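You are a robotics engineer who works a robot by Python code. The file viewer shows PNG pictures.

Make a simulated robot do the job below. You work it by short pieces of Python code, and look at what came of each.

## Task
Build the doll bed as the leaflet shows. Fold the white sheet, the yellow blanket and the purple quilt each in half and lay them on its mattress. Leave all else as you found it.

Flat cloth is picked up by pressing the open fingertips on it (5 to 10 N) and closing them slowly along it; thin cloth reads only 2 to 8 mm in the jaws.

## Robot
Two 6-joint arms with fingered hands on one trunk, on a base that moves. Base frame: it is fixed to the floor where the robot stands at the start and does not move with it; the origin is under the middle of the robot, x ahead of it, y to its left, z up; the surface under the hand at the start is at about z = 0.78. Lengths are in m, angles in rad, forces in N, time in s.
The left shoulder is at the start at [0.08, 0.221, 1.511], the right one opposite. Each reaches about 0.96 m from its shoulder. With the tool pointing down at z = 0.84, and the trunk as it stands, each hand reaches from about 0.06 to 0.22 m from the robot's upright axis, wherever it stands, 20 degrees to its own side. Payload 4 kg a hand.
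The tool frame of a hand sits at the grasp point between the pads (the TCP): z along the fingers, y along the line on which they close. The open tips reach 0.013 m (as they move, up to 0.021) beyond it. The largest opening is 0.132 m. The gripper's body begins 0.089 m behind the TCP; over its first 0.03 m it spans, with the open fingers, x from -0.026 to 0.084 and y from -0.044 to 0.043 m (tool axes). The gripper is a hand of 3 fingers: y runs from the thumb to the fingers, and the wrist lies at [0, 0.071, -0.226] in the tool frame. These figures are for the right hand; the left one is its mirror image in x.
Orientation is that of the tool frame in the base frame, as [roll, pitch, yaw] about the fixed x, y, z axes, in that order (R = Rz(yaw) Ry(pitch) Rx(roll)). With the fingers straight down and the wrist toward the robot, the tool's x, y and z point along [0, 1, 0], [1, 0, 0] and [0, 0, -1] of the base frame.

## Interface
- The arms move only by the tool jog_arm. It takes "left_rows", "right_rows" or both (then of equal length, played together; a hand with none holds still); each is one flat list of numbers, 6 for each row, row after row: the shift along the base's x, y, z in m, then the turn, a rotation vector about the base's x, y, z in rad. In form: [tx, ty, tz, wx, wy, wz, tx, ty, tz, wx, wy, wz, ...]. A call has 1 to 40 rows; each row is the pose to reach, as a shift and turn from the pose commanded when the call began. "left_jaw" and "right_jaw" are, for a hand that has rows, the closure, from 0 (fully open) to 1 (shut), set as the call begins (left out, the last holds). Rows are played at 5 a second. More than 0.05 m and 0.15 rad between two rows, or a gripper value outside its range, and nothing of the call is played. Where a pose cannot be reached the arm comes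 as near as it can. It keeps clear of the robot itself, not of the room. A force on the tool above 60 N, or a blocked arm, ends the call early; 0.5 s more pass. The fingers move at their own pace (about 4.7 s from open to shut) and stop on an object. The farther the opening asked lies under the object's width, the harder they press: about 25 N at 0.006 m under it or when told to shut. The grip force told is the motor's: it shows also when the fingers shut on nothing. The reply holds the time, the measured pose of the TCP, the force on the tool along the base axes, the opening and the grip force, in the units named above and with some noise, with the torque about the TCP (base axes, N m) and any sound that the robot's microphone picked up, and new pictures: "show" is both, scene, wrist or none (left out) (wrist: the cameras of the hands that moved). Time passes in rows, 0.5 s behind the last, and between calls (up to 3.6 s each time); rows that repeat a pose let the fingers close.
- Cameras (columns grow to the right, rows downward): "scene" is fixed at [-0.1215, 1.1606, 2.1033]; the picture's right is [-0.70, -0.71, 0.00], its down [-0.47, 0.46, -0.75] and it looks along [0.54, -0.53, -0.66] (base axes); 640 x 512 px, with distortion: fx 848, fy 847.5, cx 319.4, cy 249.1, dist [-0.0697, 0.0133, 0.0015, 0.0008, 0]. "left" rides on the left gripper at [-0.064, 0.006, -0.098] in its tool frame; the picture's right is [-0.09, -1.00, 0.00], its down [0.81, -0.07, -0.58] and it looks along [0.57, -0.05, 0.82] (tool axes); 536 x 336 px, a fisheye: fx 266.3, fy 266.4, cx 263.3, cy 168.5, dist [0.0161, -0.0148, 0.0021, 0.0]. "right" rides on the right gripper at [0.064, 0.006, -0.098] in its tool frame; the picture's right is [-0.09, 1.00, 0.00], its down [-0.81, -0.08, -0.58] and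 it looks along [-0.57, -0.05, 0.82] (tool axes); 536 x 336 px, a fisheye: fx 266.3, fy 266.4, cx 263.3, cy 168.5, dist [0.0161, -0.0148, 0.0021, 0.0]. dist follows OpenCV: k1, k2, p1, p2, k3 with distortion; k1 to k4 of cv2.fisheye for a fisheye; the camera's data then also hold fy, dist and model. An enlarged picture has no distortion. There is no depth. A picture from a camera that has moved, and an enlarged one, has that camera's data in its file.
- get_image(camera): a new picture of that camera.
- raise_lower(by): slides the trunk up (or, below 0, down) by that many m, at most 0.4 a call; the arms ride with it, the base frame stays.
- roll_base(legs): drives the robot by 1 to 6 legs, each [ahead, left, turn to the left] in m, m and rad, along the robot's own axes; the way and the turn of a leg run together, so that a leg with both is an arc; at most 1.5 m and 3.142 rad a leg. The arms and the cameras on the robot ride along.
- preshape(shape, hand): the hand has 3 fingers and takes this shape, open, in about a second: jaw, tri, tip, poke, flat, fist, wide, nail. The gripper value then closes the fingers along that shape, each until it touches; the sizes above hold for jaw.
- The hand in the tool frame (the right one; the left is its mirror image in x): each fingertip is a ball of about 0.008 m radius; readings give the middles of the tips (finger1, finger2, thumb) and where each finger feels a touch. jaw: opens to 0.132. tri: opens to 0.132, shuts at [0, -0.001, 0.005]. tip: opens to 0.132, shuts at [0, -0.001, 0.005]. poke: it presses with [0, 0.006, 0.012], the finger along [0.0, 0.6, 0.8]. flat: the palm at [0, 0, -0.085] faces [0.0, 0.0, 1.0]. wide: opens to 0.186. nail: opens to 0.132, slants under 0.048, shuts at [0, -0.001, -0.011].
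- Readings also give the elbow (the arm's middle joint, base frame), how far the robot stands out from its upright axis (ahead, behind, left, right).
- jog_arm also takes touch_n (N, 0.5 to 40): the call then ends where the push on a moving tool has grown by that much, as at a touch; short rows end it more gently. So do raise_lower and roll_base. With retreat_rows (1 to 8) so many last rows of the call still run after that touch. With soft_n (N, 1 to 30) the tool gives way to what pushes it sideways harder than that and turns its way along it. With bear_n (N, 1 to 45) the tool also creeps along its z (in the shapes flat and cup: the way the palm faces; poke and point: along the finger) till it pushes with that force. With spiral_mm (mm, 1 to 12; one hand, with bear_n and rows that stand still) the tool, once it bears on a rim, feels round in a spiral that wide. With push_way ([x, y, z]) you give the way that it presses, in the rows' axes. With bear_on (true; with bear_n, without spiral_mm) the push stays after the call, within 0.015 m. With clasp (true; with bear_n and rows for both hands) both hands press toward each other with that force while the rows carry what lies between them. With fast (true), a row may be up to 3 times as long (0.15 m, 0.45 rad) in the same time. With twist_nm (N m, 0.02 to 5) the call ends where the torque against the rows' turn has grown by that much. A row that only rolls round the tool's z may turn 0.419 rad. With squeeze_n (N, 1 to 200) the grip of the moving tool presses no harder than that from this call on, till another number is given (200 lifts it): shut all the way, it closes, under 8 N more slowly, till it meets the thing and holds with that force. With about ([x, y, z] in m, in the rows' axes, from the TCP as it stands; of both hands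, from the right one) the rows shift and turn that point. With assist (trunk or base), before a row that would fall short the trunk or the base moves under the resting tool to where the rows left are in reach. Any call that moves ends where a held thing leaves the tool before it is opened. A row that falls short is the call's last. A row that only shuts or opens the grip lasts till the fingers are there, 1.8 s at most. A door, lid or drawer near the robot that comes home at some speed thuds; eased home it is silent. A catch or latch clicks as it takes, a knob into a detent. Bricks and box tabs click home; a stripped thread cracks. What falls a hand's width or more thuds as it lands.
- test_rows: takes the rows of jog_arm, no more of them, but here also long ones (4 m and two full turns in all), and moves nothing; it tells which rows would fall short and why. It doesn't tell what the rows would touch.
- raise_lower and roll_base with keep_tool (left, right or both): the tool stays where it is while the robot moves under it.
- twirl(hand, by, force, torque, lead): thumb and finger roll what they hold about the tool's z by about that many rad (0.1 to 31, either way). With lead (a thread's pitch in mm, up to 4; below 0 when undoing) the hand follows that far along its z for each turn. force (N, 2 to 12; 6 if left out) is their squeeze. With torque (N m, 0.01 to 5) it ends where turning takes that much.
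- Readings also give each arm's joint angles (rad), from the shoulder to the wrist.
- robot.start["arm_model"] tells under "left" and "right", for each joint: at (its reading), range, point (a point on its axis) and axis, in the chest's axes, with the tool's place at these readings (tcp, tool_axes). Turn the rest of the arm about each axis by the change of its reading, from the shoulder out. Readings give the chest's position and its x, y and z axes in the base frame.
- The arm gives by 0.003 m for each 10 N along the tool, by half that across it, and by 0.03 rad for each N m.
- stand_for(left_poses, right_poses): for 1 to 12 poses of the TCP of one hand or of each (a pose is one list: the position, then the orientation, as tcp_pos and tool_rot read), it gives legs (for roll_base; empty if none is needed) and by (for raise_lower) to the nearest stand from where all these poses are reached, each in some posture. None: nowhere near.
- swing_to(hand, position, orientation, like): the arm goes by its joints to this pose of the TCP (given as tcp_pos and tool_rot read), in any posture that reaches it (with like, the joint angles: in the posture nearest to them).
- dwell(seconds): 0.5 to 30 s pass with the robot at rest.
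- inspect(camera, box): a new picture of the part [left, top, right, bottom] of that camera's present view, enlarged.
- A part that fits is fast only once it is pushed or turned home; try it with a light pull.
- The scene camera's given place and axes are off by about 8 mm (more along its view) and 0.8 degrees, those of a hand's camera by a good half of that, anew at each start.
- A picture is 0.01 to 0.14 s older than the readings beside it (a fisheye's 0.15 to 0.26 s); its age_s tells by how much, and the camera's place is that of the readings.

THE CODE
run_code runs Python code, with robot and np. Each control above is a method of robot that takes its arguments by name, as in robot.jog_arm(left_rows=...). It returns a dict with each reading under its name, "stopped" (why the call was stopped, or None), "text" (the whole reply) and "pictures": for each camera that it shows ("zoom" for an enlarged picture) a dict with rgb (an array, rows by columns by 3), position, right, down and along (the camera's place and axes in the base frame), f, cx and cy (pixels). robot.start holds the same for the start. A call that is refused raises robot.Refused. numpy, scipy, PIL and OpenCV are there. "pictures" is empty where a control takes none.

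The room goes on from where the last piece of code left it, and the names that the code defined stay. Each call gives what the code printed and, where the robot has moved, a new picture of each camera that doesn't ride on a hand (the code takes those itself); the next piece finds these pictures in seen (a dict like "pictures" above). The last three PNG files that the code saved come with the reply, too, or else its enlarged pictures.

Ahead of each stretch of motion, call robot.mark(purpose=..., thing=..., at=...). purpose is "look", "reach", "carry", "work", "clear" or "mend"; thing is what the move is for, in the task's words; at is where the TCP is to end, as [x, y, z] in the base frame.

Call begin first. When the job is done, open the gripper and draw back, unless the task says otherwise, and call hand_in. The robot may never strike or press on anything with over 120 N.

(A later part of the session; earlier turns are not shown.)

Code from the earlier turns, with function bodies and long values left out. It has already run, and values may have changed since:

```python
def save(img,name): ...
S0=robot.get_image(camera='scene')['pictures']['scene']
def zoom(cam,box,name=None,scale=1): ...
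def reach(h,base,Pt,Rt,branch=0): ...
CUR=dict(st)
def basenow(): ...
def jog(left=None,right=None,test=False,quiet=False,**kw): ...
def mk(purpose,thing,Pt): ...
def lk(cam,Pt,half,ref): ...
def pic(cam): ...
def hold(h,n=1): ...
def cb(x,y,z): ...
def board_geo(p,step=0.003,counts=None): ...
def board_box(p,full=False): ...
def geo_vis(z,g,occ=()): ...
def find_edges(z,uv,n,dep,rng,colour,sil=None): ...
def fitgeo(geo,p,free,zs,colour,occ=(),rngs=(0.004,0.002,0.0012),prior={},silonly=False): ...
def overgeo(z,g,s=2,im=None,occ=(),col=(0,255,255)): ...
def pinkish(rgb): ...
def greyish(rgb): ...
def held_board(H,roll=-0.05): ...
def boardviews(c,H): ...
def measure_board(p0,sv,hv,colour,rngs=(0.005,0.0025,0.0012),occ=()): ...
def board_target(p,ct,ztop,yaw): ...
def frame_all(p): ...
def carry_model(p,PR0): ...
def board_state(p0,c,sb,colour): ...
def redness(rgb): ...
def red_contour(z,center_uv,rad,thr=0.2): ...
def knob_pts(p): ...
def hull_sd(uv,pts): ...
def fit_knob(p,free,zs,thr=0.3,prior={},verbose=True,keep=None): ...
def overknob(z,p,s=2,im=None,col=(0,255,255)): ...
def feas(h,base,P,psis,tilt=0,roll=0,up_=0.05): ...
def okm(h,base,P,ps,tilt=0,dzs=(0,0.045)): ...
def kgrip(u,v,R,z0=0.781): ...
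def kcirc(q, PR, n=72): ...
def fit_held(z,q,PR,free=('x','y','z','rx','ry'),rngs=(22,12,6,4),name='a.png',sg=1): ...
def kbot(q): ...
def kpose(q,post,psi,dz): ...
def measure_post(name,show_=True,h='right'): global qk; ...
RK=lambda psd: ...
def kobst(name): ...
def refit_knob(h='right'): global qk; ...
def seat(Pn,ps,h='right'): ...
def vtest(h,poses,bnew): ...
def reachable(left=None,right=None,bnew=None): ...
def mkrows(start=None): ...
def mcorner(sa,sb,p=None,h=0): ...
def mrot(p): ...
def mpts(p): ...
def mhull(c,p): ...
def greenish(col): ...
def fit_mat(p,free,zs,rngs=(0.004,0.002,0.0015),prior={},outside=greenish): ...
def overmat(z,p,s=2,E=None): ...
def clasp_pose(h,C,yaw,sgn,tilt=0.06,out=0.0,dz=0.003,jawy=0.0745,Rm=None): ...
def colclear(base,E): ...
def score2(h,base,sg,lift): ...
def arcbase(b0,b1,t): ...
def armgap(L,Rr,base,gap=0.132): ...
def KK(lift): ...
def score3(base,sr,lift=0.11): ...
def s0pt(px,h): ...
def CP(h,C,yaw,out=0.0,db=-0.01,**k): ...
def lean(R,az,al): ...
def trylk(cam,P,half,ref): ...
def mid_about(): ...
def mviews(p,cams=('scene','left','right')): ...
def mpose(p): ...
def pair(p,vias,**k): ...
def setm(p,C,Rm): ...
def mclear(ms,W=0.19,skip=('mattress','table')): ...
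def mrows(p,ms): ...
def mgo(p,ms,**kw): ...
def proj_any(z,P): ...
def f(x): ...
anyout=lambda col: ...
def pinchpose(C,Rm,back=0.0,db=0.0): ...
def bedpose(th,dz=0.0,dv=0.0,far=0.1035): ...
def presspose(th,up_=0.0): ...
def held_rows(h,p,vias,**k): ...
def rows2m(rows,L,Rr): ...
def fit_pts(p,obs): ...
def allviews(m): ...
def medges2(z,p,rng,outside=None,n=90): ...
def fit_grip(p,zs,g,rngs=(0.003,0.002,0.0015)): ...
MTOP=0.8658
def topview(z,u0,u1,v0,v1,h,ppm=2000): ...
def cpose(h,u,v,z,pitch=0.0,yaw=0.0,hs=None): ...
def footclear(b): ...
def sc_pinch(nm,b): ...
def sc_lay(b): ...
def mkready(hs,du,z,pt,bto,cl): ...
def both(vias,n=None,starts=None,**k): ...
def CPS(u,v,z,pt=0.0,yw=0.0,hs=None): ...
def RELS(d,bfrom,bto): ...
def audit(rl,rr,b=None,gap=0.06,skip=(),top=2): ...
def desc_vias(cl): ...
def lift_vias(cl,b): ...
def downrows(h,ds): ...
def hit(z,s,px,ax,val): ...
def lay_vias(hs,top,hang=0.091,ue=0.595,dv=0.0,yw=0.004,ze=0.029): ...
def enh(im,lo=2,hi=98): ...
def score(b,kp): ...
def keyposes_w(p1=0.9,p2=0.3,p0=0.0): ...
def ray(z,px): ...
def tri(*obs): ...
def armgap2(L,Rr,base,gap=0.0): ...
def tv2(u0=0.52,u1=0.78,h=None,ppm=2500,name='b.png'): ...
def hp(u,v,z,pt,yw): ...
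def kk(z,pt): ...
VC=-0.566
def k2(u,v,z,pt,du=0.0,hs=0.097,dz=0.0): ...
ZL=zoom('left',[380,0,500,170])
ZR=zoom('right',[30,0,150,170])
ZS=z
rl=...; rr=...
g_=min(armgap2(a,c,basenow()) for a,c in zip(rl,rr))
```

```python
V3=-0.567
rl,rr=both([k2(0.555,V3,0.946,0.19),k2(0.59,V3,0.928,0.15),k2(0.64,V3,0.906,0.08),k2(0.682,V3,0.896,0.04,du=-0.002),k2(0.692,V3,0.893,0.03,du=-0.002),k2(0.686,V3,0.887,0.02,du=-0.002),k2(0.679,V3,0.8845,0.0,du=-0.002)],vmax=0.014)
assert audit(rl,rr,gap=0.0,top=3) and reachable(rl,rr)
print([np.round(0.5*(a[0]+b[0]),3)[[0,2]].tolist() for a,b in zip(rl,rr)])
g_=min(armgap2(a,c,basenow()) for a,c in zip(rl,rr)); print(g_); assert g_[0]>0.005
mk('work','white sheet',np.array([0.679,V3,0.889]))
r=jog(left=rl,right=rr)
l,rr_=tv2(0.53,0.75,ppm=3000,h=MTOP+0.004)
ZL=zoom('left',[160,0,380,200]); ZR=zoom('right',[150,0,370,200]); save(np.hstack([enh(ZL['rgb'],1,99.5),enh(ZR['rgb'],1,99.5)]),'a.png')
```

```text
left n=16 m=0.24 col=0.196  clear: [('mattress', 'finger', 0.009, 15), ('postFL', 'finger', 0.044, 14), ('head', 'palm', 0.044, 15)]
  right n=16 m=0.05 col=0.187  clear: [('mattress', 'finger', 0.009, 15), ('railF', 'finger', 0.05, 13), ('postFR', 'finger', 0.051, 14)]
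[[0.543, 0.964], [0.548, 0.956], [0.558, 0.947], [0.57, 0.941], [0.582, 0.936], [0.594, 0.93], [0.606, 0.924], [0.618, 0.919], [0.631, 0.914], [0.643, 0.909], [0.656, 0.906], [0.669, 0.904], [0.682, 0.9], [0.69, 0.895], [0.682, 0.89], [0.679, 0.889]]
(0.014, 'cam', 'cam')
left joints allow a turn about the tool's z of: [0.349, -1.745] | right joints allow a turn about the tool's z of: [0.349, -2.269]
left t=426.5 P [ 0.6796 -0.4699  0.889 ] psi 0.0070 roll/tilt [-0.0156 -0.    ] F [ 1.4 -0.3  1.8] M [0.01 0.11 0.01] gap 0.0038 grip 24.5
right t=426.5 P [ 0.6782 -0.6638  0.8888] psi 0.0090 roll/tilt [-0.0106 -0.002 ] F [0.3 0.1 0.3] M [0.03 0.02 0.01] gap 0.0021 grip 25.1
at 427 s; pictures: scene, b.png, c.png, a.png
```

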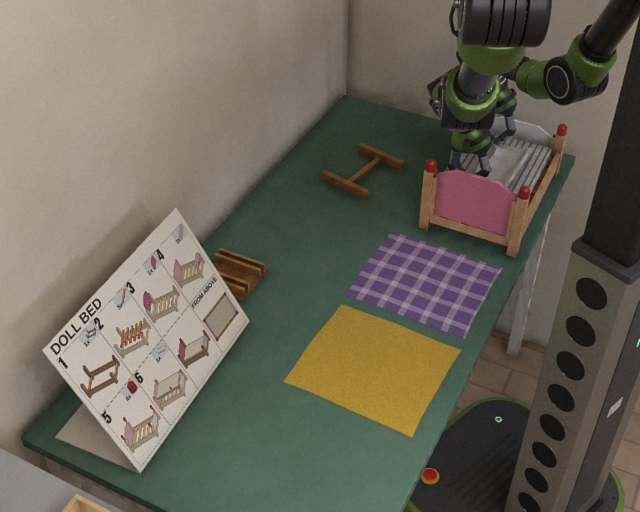

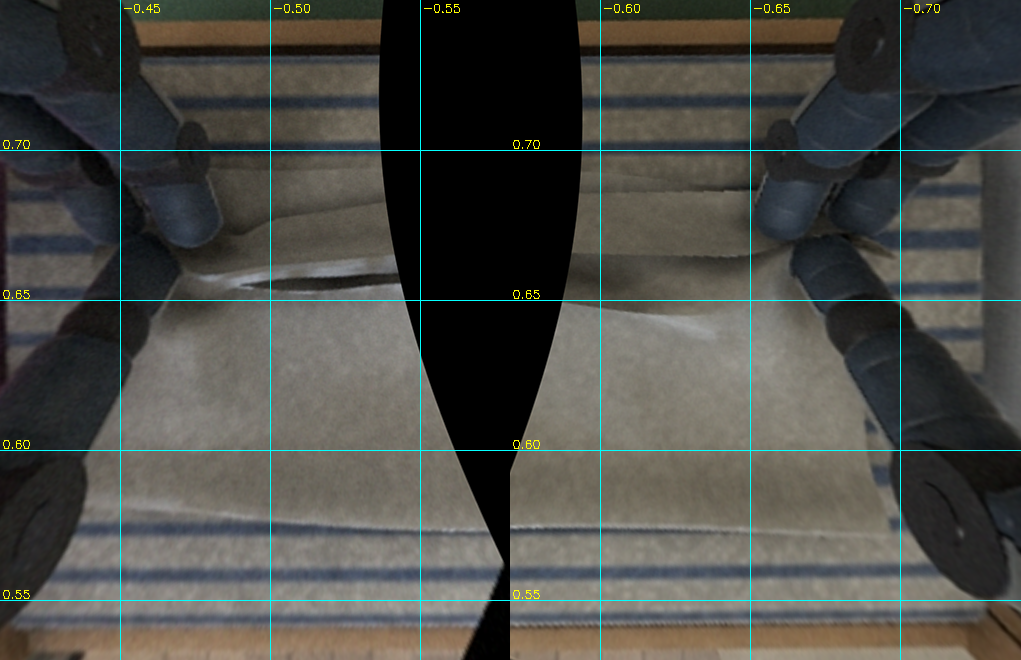

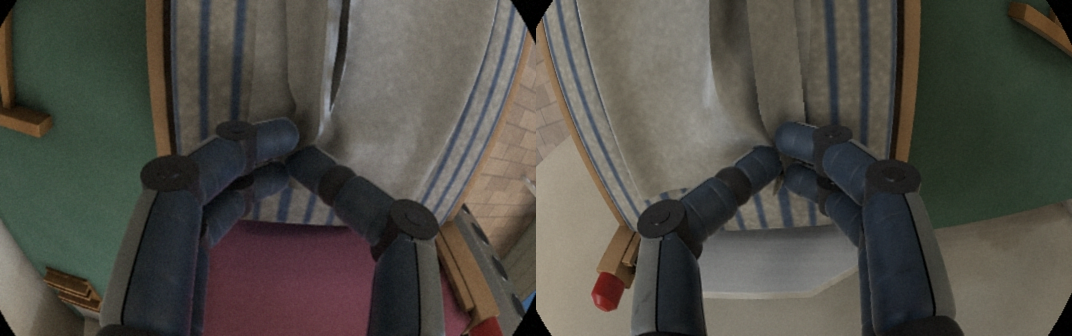

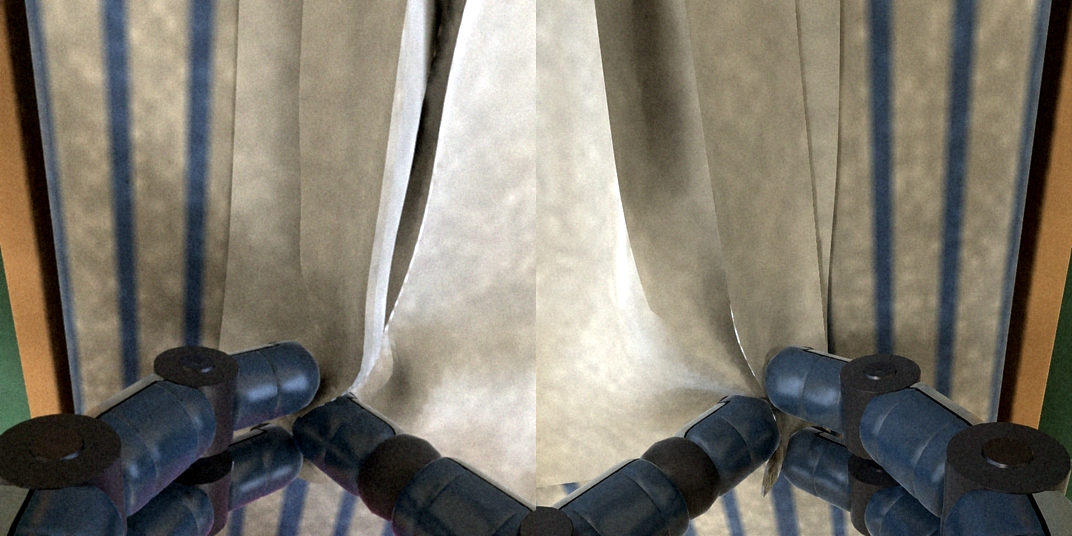

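```python
VC=-0.568
rl,rr=both([k2(0.68,VC,0.93,0.22),k2(0.70,VC,1.02,0.6),k2(0.74,VC,1.10,0.9),k2(0.765,VC,1.122,0.97)],vmax=0.026)
assert audit(rl,rr,gap=0.0) and reachable(rl,rr)
g_=min(armgap2(a,c,basenow()) for a,c in zip(rl,rr)); print(g_); assert g_[0]>0.005
vias=[k2(0.757,VC,1.094,0.87),k2(0.724,VC,1.074,0.78),k2(0.675,VC,1.036,0.58),k2(0.60,VC,0.960,0.27),k2(0.545,VC,0.897,0.10)]
l2,r2=both(vias,vmax=0.02,starts={'left':rl[-1],'right':rr[-1]})
assert audit(l2,r2,gap=0.0,top=3)
g_=min(armgap2(a,c,basenow()) for a,c in zip(l2,r2)); print(g_); assert g_[0]>0.005
rl+=l2; rr+=r2; print(len(rl)); assert len(rl)<=40 and reachable(rl,rr)
mk('mend','white sheet',np.array([0.545,VC,0.90]))
r=jog(left=rl,right=rr)
l,rr_=tv2(0.50,0.78,ppm=2500,h=MTOP+0.002)
z=lk('scene',np.array([0.64,-0.57,0.88]),0.15,S0); save(z['rgb'],'a.png'); ZS=z
```

```text
left n=12 m=0.17 col=0.213  clear: [('mattress', 'finger', 0.015, 0), ('postFL', 'finger', 0.044, 0)]
  right n=12 m=0.07 col=0.226  clear: [('mattress', 'finger', 0.015, 0), ('postFR', 'finger', 0.053, 0)]
(0.014, 'cam', 'cam')
  left n=18 m=0.17 col=0.209  clear: [('mattress', 'finger', 0.021, 17), ('railN', 'finger', 0.035, 17), ('postNL', 'palm', 0.04, 17)]
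  right n=18 m=0.04 col=0.208  clear: [('mattress', 'finger', 0.021, 17), ('railN', 'finger', 0.034, 17), ('postNR', 'finger', 0.055, 17)]
(0.014, 'cam', 'cam')
30
left joints allow a turn about the tool's z of: [0.698, -1.396] | right joints allow a turn about the tool's z of: [0.349, -1.92]
left t=433.1 P [ 0.5444 -0.4711  0.9014] psi 0.0122 roll/tilt [-0.1066 -0.002 ] F [ 0.5 -0.5  1.2] M [0.03 0.04 0.01] gap 0.0038 grip 24.9
right t=433.1 P [ 0.5445 -0.6652  0.9017] psi 0.0120 roll/tilt [-0.1096  0.    ] F [0.6 0.6 0.4] M [-0.07  0.07  0.02] gap 0.0021 grip 25.3
at 433 s; pictures: scene, b.png, c.png, a.png
```

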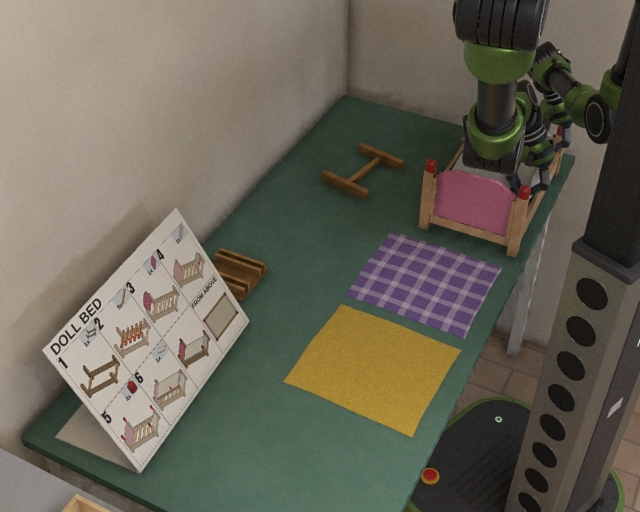

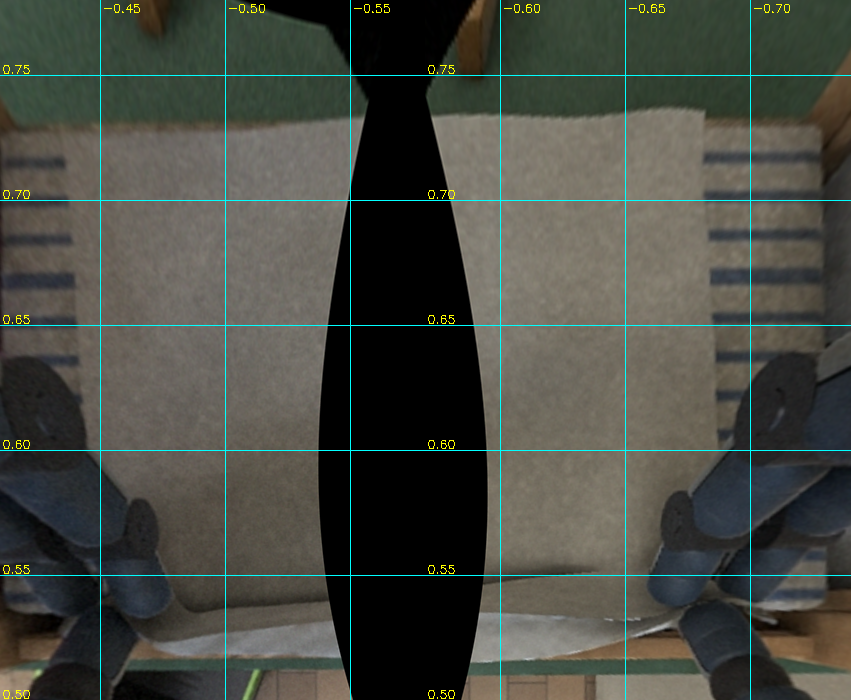

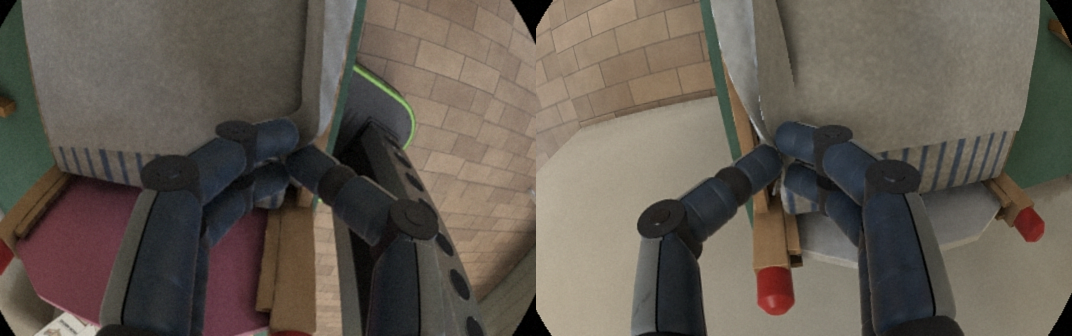

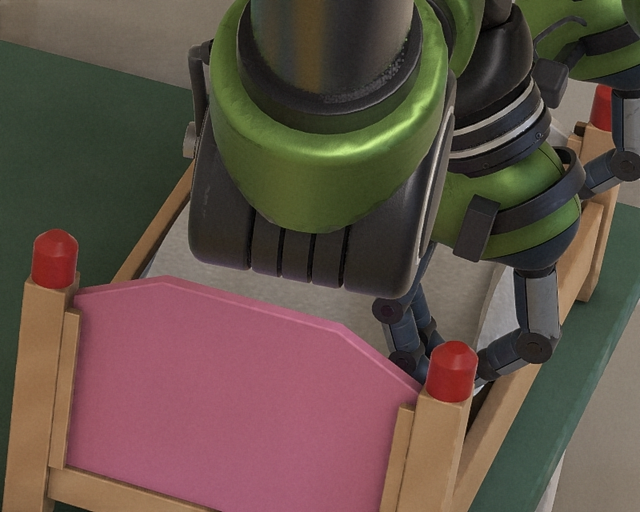

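```python
ZL=zoom('left',[20,90,130,190]); ZR=zoom('right',[410,75,520,175]); save(np.hstack([enh(ZL['rgb'],1,99.5),enh(ZR['rgb'],1,99.5)]),'a.png')
ZS=lk('scene',np.array([0.725,-0.54,0.868]),0.04,S0); save(enh(ZS['rgb'],1,99.5),'b.png')
```

```text
at 433 s; pictures: a.png, b.png
```

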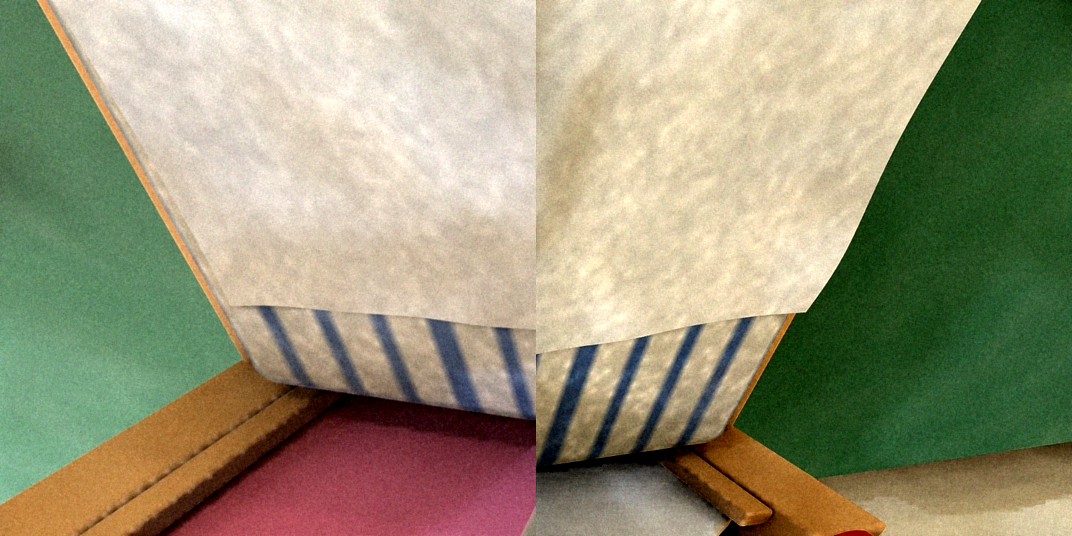

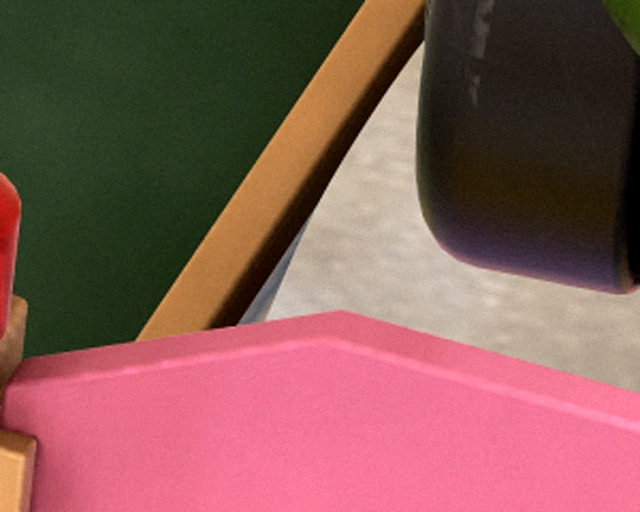

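```python
ks=[k2(0.538,VC,0.892,0.09),k2(0.531,VC,0.888,0.08),k2(0.528,VC,0.886,0.07)]
rl=[k['left'] for k in ks]; rr=[k['right'] for k in ks]
assert audit(rl,rr,gap=0.032,top=3) and reachable(rl,rr); print(armgap2(rl[-1],rr[-1],basenow()))
r=jog(left=rl,right=rr,quiet=True)
mk('mend','white sheet',np.array([0.594,-0.563,0.893]))
l2,r2=both([k2(0.53,VC,0.915,0.11),k2(0.56,-0.565,0.922,0.12,hs=0.098),k2(0.592,-0.563,0.905,0.04,du=0.005,hs=0.099),k2(0.594,-0.563,0.892,-0.01,du=0.006,hs=0.099)],vmax=0.018)
rl=hold('left',4)+l2; rr=hold('right',4)+r2
ok=audit(rl,rr,gap=0.032,top=3); print([round(reach('right',basenow(),*x)[1],3) for x in rr]); print(ok,reachable(rl,rr))
```

```text
left n=3 m=0.53 col=0.210  clear: [('mattress', 'finger', 0.013, 2), ('railN', 'finger', 0.022, 2), ('postNL', 'palm', 0.034, 2)]
  right n=3 m=0.15 col=0.206  clear: [('mattress', 'finger', 0.013, 2), ('railN', 'finger', 0.023, 2), ('postNR', 'finger', 0.055, 2)]
(0.014, 'cam', 'cam')
left joints allow a turn about the tool's z of: [0.524, -1.396] | right joints allow a turn about the tool's z of: [0.349, -1.92]
  left n=13 m=0.42 col=0.203  clear: [('mattress', 'finger', 0.013, 0), ('railN', 'finger', 0.022, 0), ('postNL', 'palm', 0.035, 0)]
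  right n=13 m=0.04 col=0.198  clear: [('mattress', 'finger', 0.013, 0), ('railN', 'finger', 0.023, 0), ('postNR', 'finger', 0.055, 5)]
[np.float64(0.161), np.float64(0.161), np.float64(0.161), np.float64(0.161), np.float64(0.153), np.float64(0.129), np.float64(0.101), np.float64(0.078), np.float64(0.058), np.float64(0.041), np.float64(0.037), np.float64(0.04), np.float64(0.043)]
True True
at 434 s; pictures: scene
```

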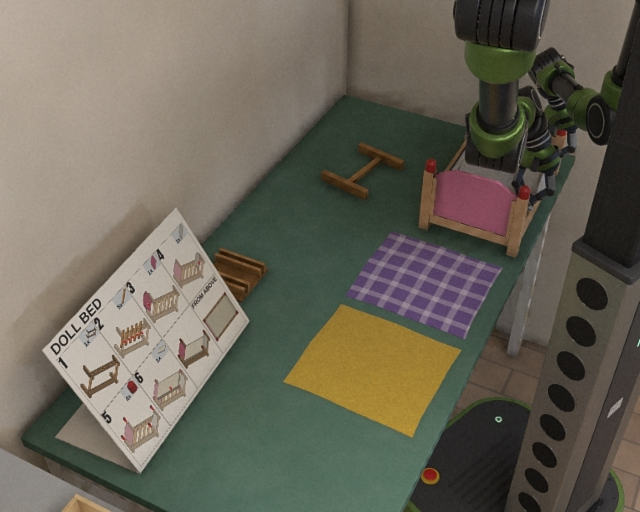

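```python
r=jog(left=rl,right=rr,left_jaw=0.757,right_jaw=0.757)
l,rr_=tv2(0.49,0.77,ppm=2500,h=MTOP+0.002)
ZL=zoom('left',[30,60,330,220]); ZR=zoom('right',[200,60,500,220]); save(np.hstack([enh(ZL['rgb'],1,99.5),enh(ZR['rgb'],1,99.5)]),'a.png')
```

```text
left joints allow a turn about the tool's z of: [0.873, -1.571] | right joints allow a turn about the tool's z of: [0.0, -2.094]
left t=437.8 P [ 0.5911 -0.4637  0.8967] psi 0.0100 roll/tilt [-0.0036 -0.002 ] F [0.1 0.4 0.7] M [-0.05 -0.02  0.03] gap 0.0318 grip 0.0
right t=437.8 P [ 0.5969 -0.6621  0.8964] psi 0.0090 roll/tilt [0.0036 0.002 ] F [0.3 0.5 0.6] M [-0.07  0.03  0.03] gap 0.0333 grip 0.1
at 438 s; pictures: scene, b.png, c.png, a.png
```

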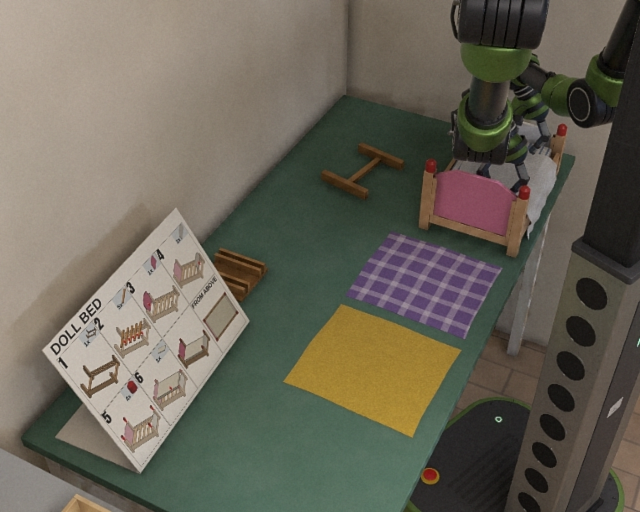

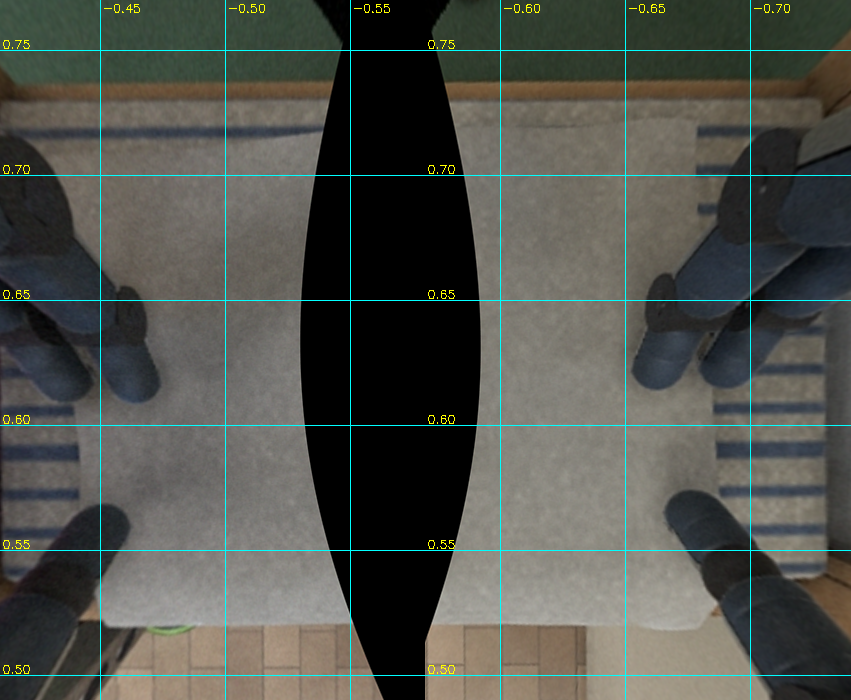

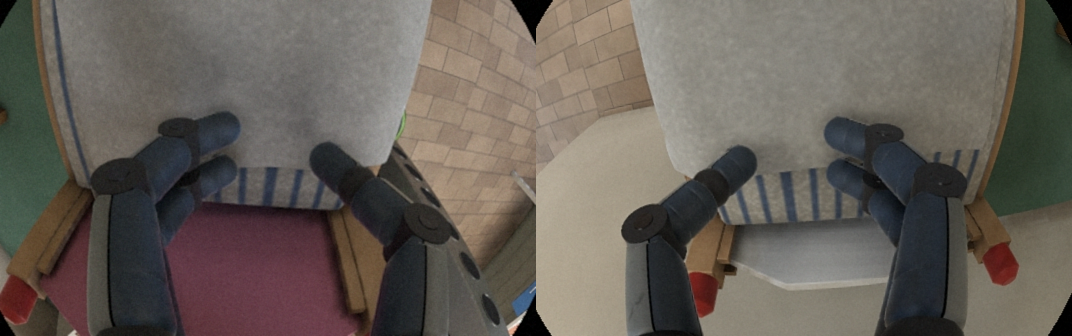

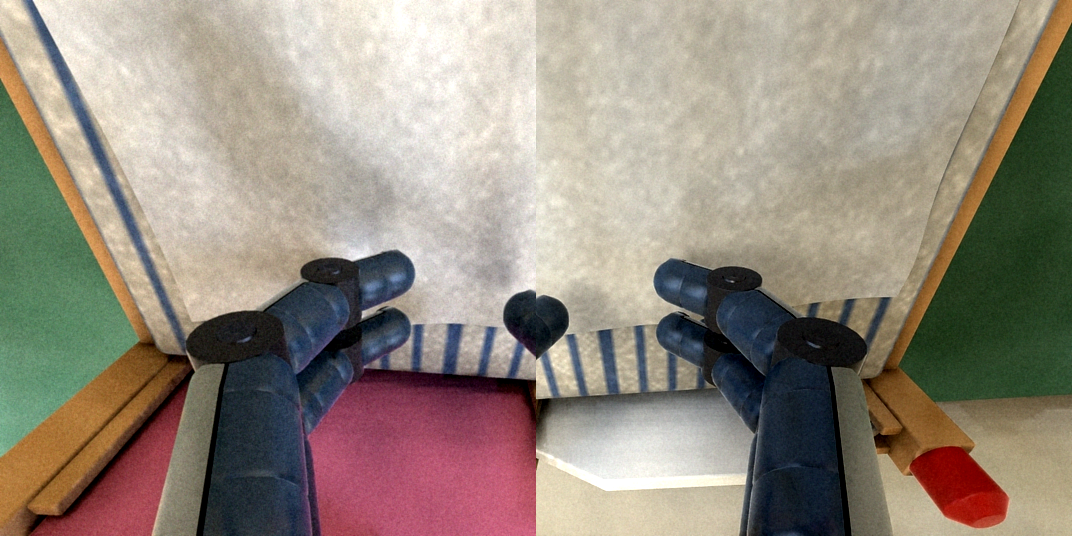

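```python
print([np.round(hit(ZL,1,p,2,MTOP+0.002),4)[:2].tolist() for p in ((188,318),(160,255),(135,200),(100,120))],[np.round(hit(ZR,1,(p[0]-536,p[1]),2,MTOP+0.002),4)[:2].tolist() for p in ((905,296),(925,225),(960,140),(1005,30))])
def km(z,pt): return {'left':hp(0.5708,-0.4647,z,pt,0.055),'right':hp(0.583,-0.6627,z,pt,0.055)}
bn=basenow()
for dz in (0,0.008,0.014):
    b=bn[:3]+(bn[3]+dz,)
    k=km(0.879,-0.035); print(dz,[round(reach(h,b,*k[h])[1],3) for h in k],armgap2(k['left'],k['right'],b))
```

```text
[[0.7096, -0.4319], [0.7107, -0.4624], [0.7118, -0.4838], [0.7125, -0.5089]] [[0.7261, -0.6791], [0.7211, -0.6466], [0.7203, -0.6172], [0.7194, -0.5886]]
0 [np.float64(0.516), np.float64(0.088)] (0.018, 'cam', 'cam')
0.008 [np.float64(0.485), np.float64(0.11)] (0.018, 'cam', 'cam')
0.014 [np.float64(0.447), np.float64(0.128)] (0.018, 'cam', 'cam')
at 438 s; pictures: none, as the robot has not moved
```

```python
def km(z,pt): return {'left':hp(0.5717,-0.4647,z,pt,0.055),'right':hp(0.5835,-0.6627,z,pt,0.055)}
mk('mend','white sheet',np.array([0.5776,-0.5637,0.883]))
rl,rr=both([km(0.888,-0.025),km(0.883,-0.03)],n=4)
assert audit(rl,rr,gap=0.032) and reachable(rl,rr)
r=jog(left=rl,right=rr,quiet=True)
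ds=[0.003,0.005,0.0055,0.0055,0.0055]
k=km(0.883,-0.03)
r=jog(left=[(k['left'][0]-[0,0,d],k['left'][1]) for d in ds],right=[(k['right'][0]-[0,0,d],k['right'][1]) for d in ds],bear_n=7)
for h in ('left','right'): print(CUR[h+'_fingertips'],r.get(h+'_touch'))
l,rr_=tv2(0.49,0.77,ppm=2500,h=MTOP+0.002)
```

```text
left n=4 m=0.45 col=0.233  clear: [('mattress', 'finger', 0.007, 3), ('railN', 'finger', 0.028, 3)]
  right n=4 m=0.04 col=0.254  clear: [('mattress', 'finger', 0.007, 3), ('railN', 'finger', 0.036, 3)]
left joints allow a turn about the tool's z of: [0.873, -1.571] | right joints allow a turn about the tool's z of: [0.175, -2.094]
left_mean force: [0.55, 0.48, 7.62] | right_mean force: [-0.4, 1.86, 10.36] | left joints allow a turn about the tool's z of: [0.873, -1.571] | right joints allow a turn about the tool's z of: [0.175, -2.094]
left t=441.5 P [ 0.5719 -0.4651  0.883 ] psi 0.0560 roll/tilt [ 0.0196 -0.003 ] F [0.4 0.8 7.5] M [-0.06 -0.18  0.02] gap 0.0322 grip 0.0
right t=441.5 P [ 0.5843 -0.6625  0.8826] psi 0.0580 roll/tilt [ 0.0086 -0.002 ] F [0.2 1.5 8.9] M [-0.09 -0.1   0.05] gap 0.0322 grip 0.1
[[-0.0116, 0.0226, 0.0052], [0.0112, 0.0239, 0.0046], [0.0, -0.025, 0.0036]] None
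[[0.0118, 0.0226, 0.0057], [-0.0119, 0.0248, 0.0045], [-0.0001, -0.025, 0.0044]] None
at 442 s; pictures: scene, b.png, c.png
```

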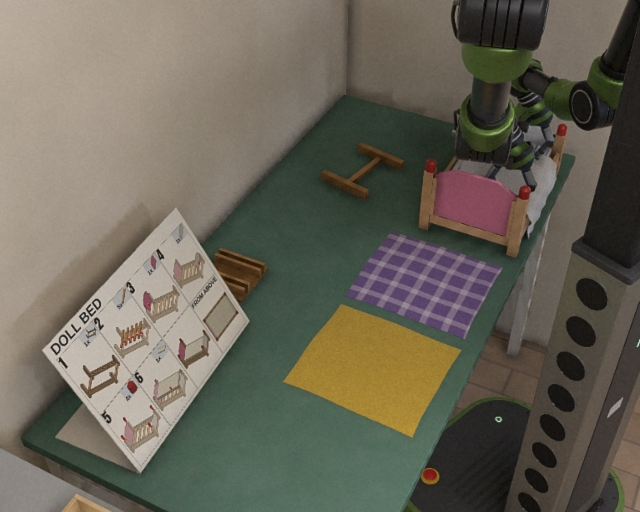

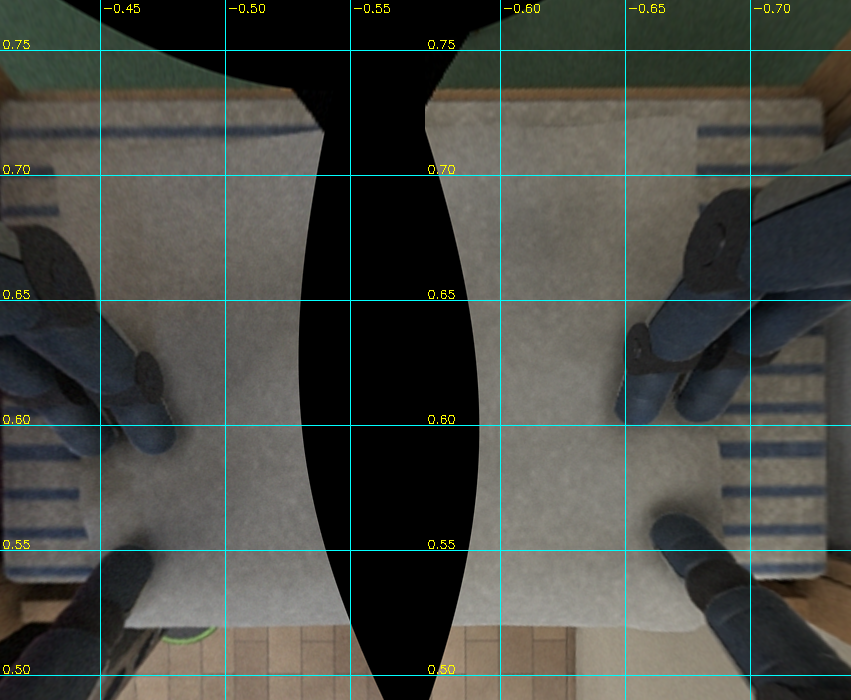

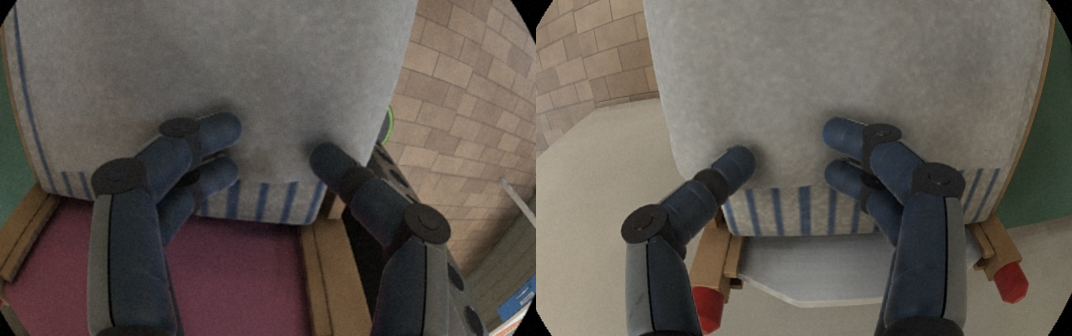

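```python
r=jog(left=downrows('left',[0.0]*8),right=downrows('right',[0.0]*8),bear_n=7.5,left_jaw=1.0,right_jaw=1.0)
for h in ('left','right'): print(CUR[h+'_fingertips'],r.get(h+'_touch'))
l,rr_=tv2(0.49,0.77,ppm=2500,h=MTOP+0.002)
ZL=zoom('left',[160,0,380,230]); ZR=zoom('right',[150,0,370,230]); save(np.hstack([enh(ZL['rgb'],1,99.5),enh(ZR['rgb'],1,99.5)]),'a.png')
```

```text
left_mean force: [0.06, 0.07, 6.12] | right_mean force: [1.01, 0.61, 6.64] | left joints allow a turn about the tool's z of: [0.873, -1.571] | right joints allow a turn about the tool's z of: [0.175, -2.094]
left t=445.1 P [ 0.5715 -0.4654  0.882 ] psi 0.0559 roll/tilt [ 0.0246 -0.005 ] F [-0.2 -0.4  7.2] M [-0.01  0.09 -0.01] gap 0.0 grip 25.3
right t=445.1 P [ 0.5846 -0.6632  0.8828] psi 0.0580 roll/tilt [ 0.0106 -0.002 ] F [0.8 0.6 7.2] M [-0.1   0.03  0.06] gap 0.0 grip 24.9
[[-0.0128, 0.0087, 0.0046], [0.0125, 0.0068, 0.0045], [-0.0004, -0.0021, 0.0028]] None
[[0.0122, 0.007, 0.0061], [-0.0123, 0.0088, 0.0048], [0.0, -0.007, 0.0048]] None
at 445 s; pictures: scene, b.png, c.png, a.png
```

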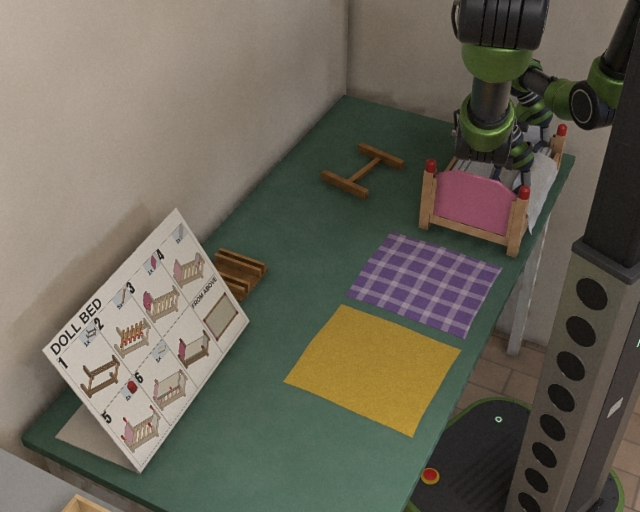

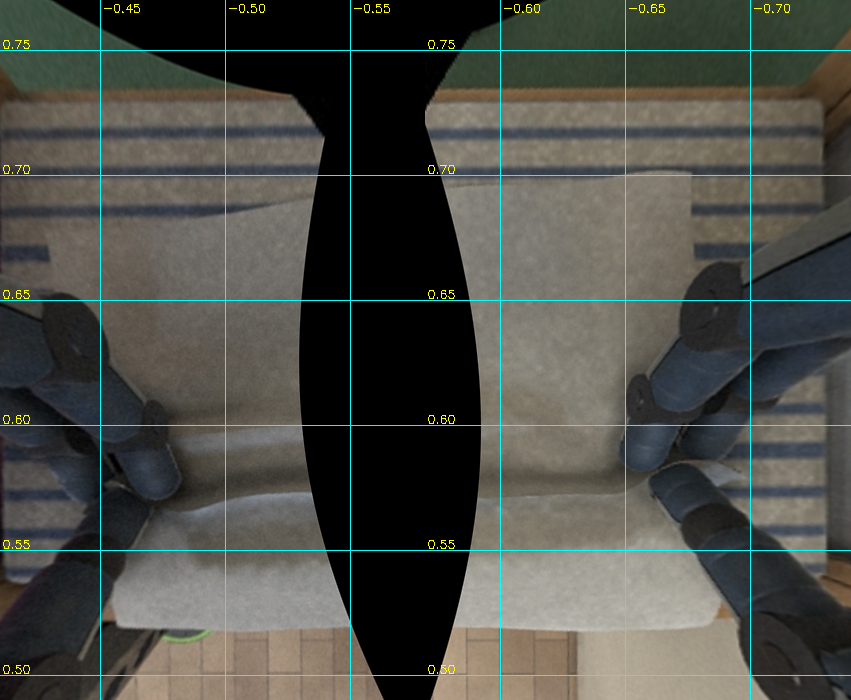

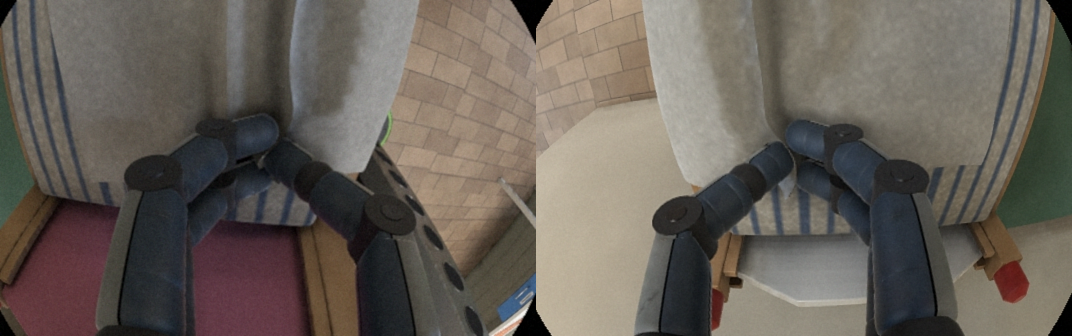

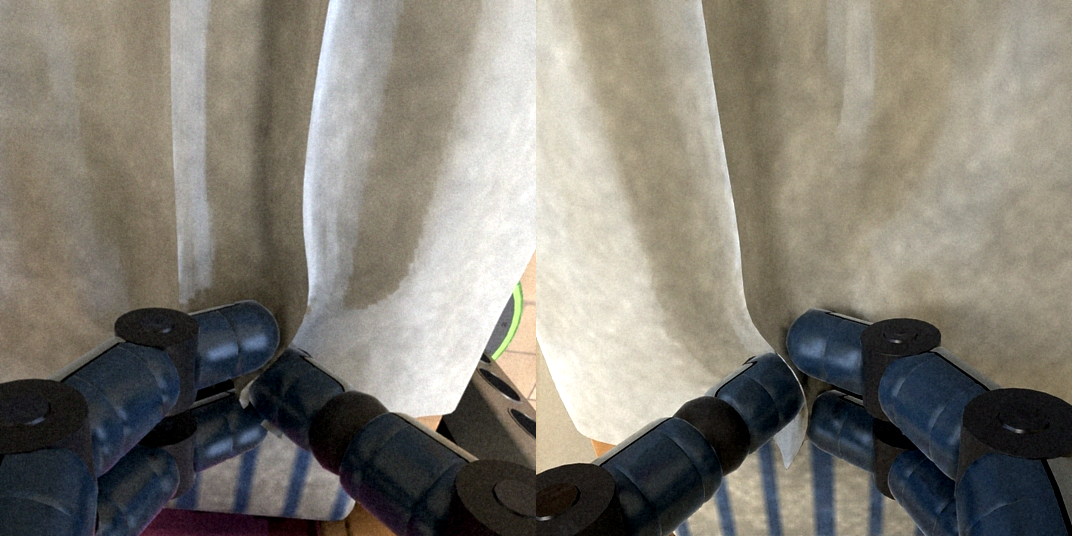

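```python
def k3(u,v,z,pt,yw=0.0,hs=0.0985): return CPS(u,v,z,pt,yw,hs)
V4=-0.5643
rl,rr=both([k3(0.579,V4,0.895,0.03,0.06),k3(0.59,V4,0.935,0.22,0.05)],vmax=0.016)
assert audit(rl,rr,gap=0.0) and reachable(rl,rr)
r=jog(left=rl,right=rr)
l=pic('left'); rr_=pic('right'); save(np.hstack([l['rgb'],rr_['rgb']]),'c.png')
z=lk('scene',np.array([0.60,-0.55,0.89]),0.13,S0); save(z['rgb'],'a.png'); ZS=z
```

```text
left n=6 m=0.42 col=0.209  clear: [('mattress', 'finger', 0.006, 0), ('postNL', 'palm', 0.037, 0)]
  right n=6 m=0.09 col=0.217  clear: [('mattress', 'finger', 0.007, 0), ('railN', 'finger', 0.049, 0)]
left joints allow a turn about the tool's z of: [0.698, -1.396] | right joints allow a turn about the tool's z of: [0.175, -1.92]
left t=446.8 P [ 0.5844 -0.4655  0.9364] psi 0.0466 roll/tilt [-0.2306  0.002 ] F [0.8 0.4 0.2] M [-0.11  0.11 -0.01] gap 0.0 grip 25.3
right t=446.8 P [ 0.5929 -0.6617  0.9362] psi 0.0493 roll/tilt [-0.2236  0.0031] F [-0.3 -0.1  0.2] M [ 0.04 -0.05  0.03] gap 0.0 grip 25.0
at 447 s; pictures: scene, c.png, a.png
```

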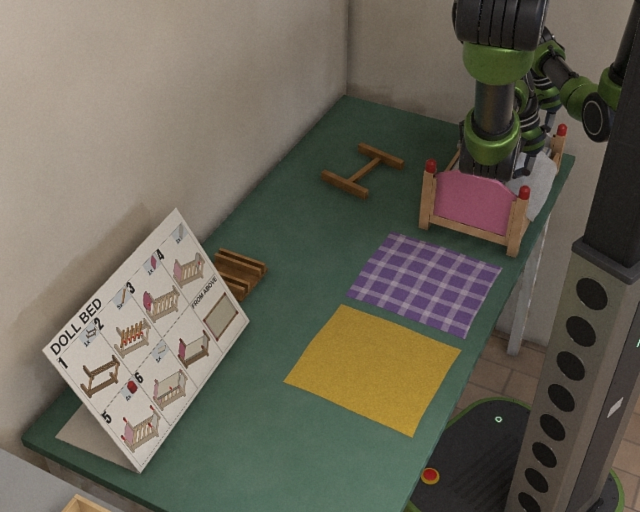

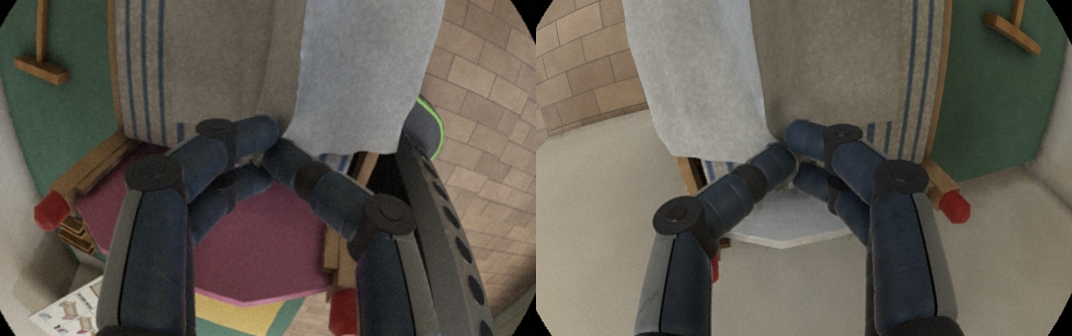

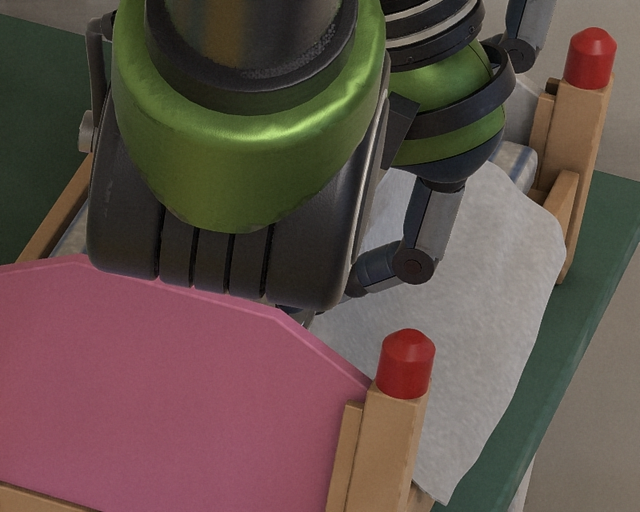

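```python
V4=-0.567
rl,rr=both([k3(0.625,V4,0.995,0.46,0.03),k3(0.69,V4,1.022,0.56,0.012),k3(0.752,V4,1.018,0.54,0.005)],vmax=0.024)
assert audit(rl,rr,gap=0.0) and reachable(rl,rr)
g_=min(armgap2(a,c,basenow()) for a,c in zip(rl,rr)); print(g_); assert g_[0]>0.005
mk('mend','white sheet',np.array([0.752,V4,1.02]))
r=jog(left=rl,right=rr)
l=pic('left'); rr_=pic('right'); save(np.hstack([l['rgb'],rr_['rgb']]),'c.png')
ZL=zoom('left',[230,0,450,180]); ZR=zoom('right',[80,0,300,180]); save(np.hstack([enh(ZL['rgb'],1,99.5),enh(ZR['rgb'],1,99.5)]),'b.png')
z=lk('scene',np.array([0.75,-0.50,0.95]),0.11,S0); save(z['rgb'],'a.png'); ZS=z
```

```text
left n=11 m=0.23 col=0.202  clear: [('head', 'finger', 0.048, 0), ('postNL', 'finger', 0.053, 0)]
  right n=11 m=0.06 col=0.207  clear: [('mattress', 'finger', 0.06, 0), ('foot', 'finger', 0.07, 0)]
(0.017, 'cam', 'cam')
left joints allow a turn about the tool's z of: [0.524, -1.571] | right joints allow a turn about the tool's z of: [0.175, -2.269]
left t=449.7 P [ 0.7486 -0.4684  1.0221] psi 0.0109 roll/tilt [-0.5536 -0.0034] F [-0.3 -0.5 -0.8] M [-0.01 -0.06  0.02] gap 0.0 grip 25.5
right t=449.7 P [ 0.7499 -0.6654  1.0214] psi 0.0022 roll/tilt [-0.5586  0.0034] F [-0.9 -0.6  0.6] M [ 0.1  -0.08  0.1 ] gap 0.0 grip 24.6
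at 451 s; pictures: scene, c.png, b.png, a.png
```

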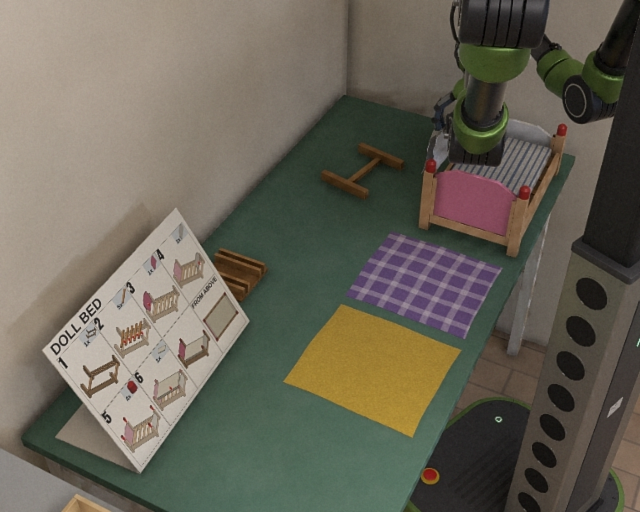

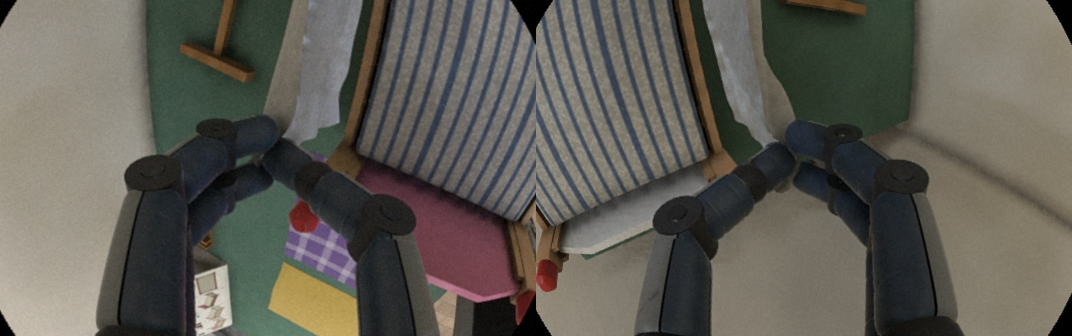

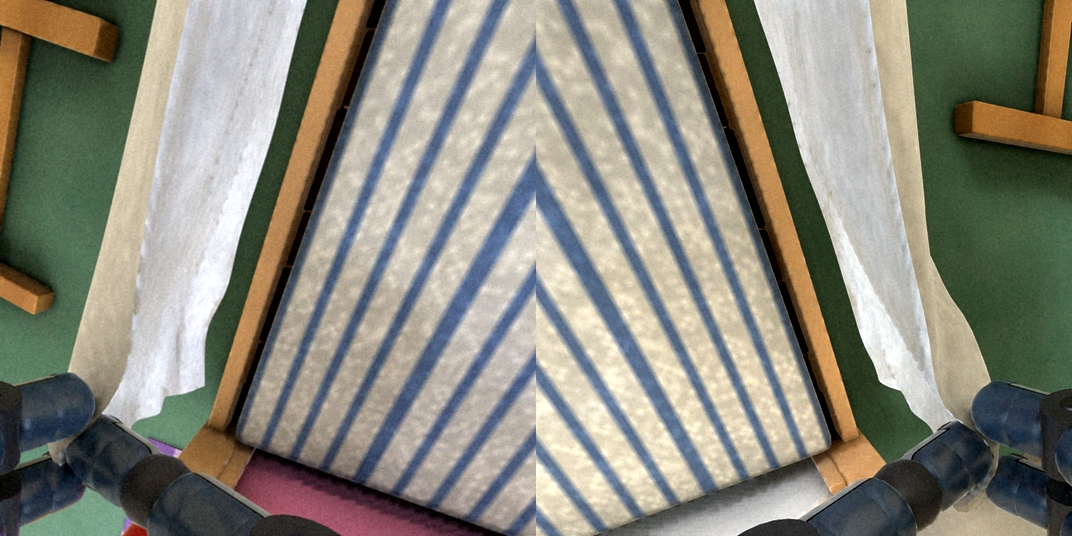

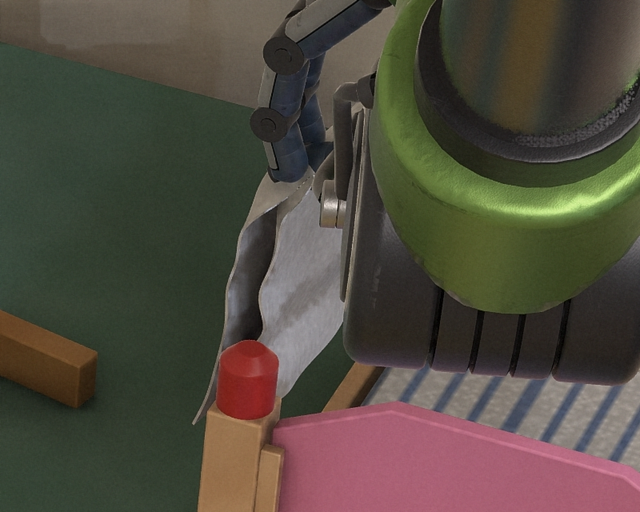

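```python
for v in (-0.440,-0.445):
    print(v,'nearL',np.round(hit(ZL,1,(205,386),1,v),3),'farL',np.round(hit(ZS,1,(193,424),1,v),3))
for v in (-0.686,-0.69): print(v,'nearR',np.round(hit(ZR,1,(880-536,382),1,v),3))
for z in (0.89,0.90,0.91): print(z,np.round(hit(ZS,1,(281,398),2,z),3),np.round(hit(ZS,1,(340,330),2,z),3),np.round(hit(ZL,1,(235,265),2,z),3),np.round(hit(ZL,1,(305,0),2,z),3))
```

```text
-0.44 nearL [ 0.752 -0.44   0.887] farL [ 0.779 -0.44   0.894]
-0.445 nearL [ 0.75  -0.445  0.899] farL [ 0.781 -0.445  0.89 ]
-0.686 nearR [ 0.76  -0.686  0.904]
-0.69 nearR [ 0.763 -0.69   0.895]
0.89 [ 0.754 -0.48   0.89 ] [ 0.75  -0.539  0.89 ] [ 0.754 -0.498  0.89 ] [ 0.756 -0.58   0.89 ]
0.9 [ 0.75  -0.466  0.9  ] [ 0.746 -0.525  0.9  ] [ 0.752 -0.5    0.9  ] [ 0.754 -0.578  0.9  ]
0.91 [ 0.746 -0.453  0.91 ] [ 0.742 -0.511  0.91 ] [ 0.75  -0.501  0.91 ] [ 0.752 -0.576  0.91 ]
at 451 s; pictures: none, as the robot has not moved
```

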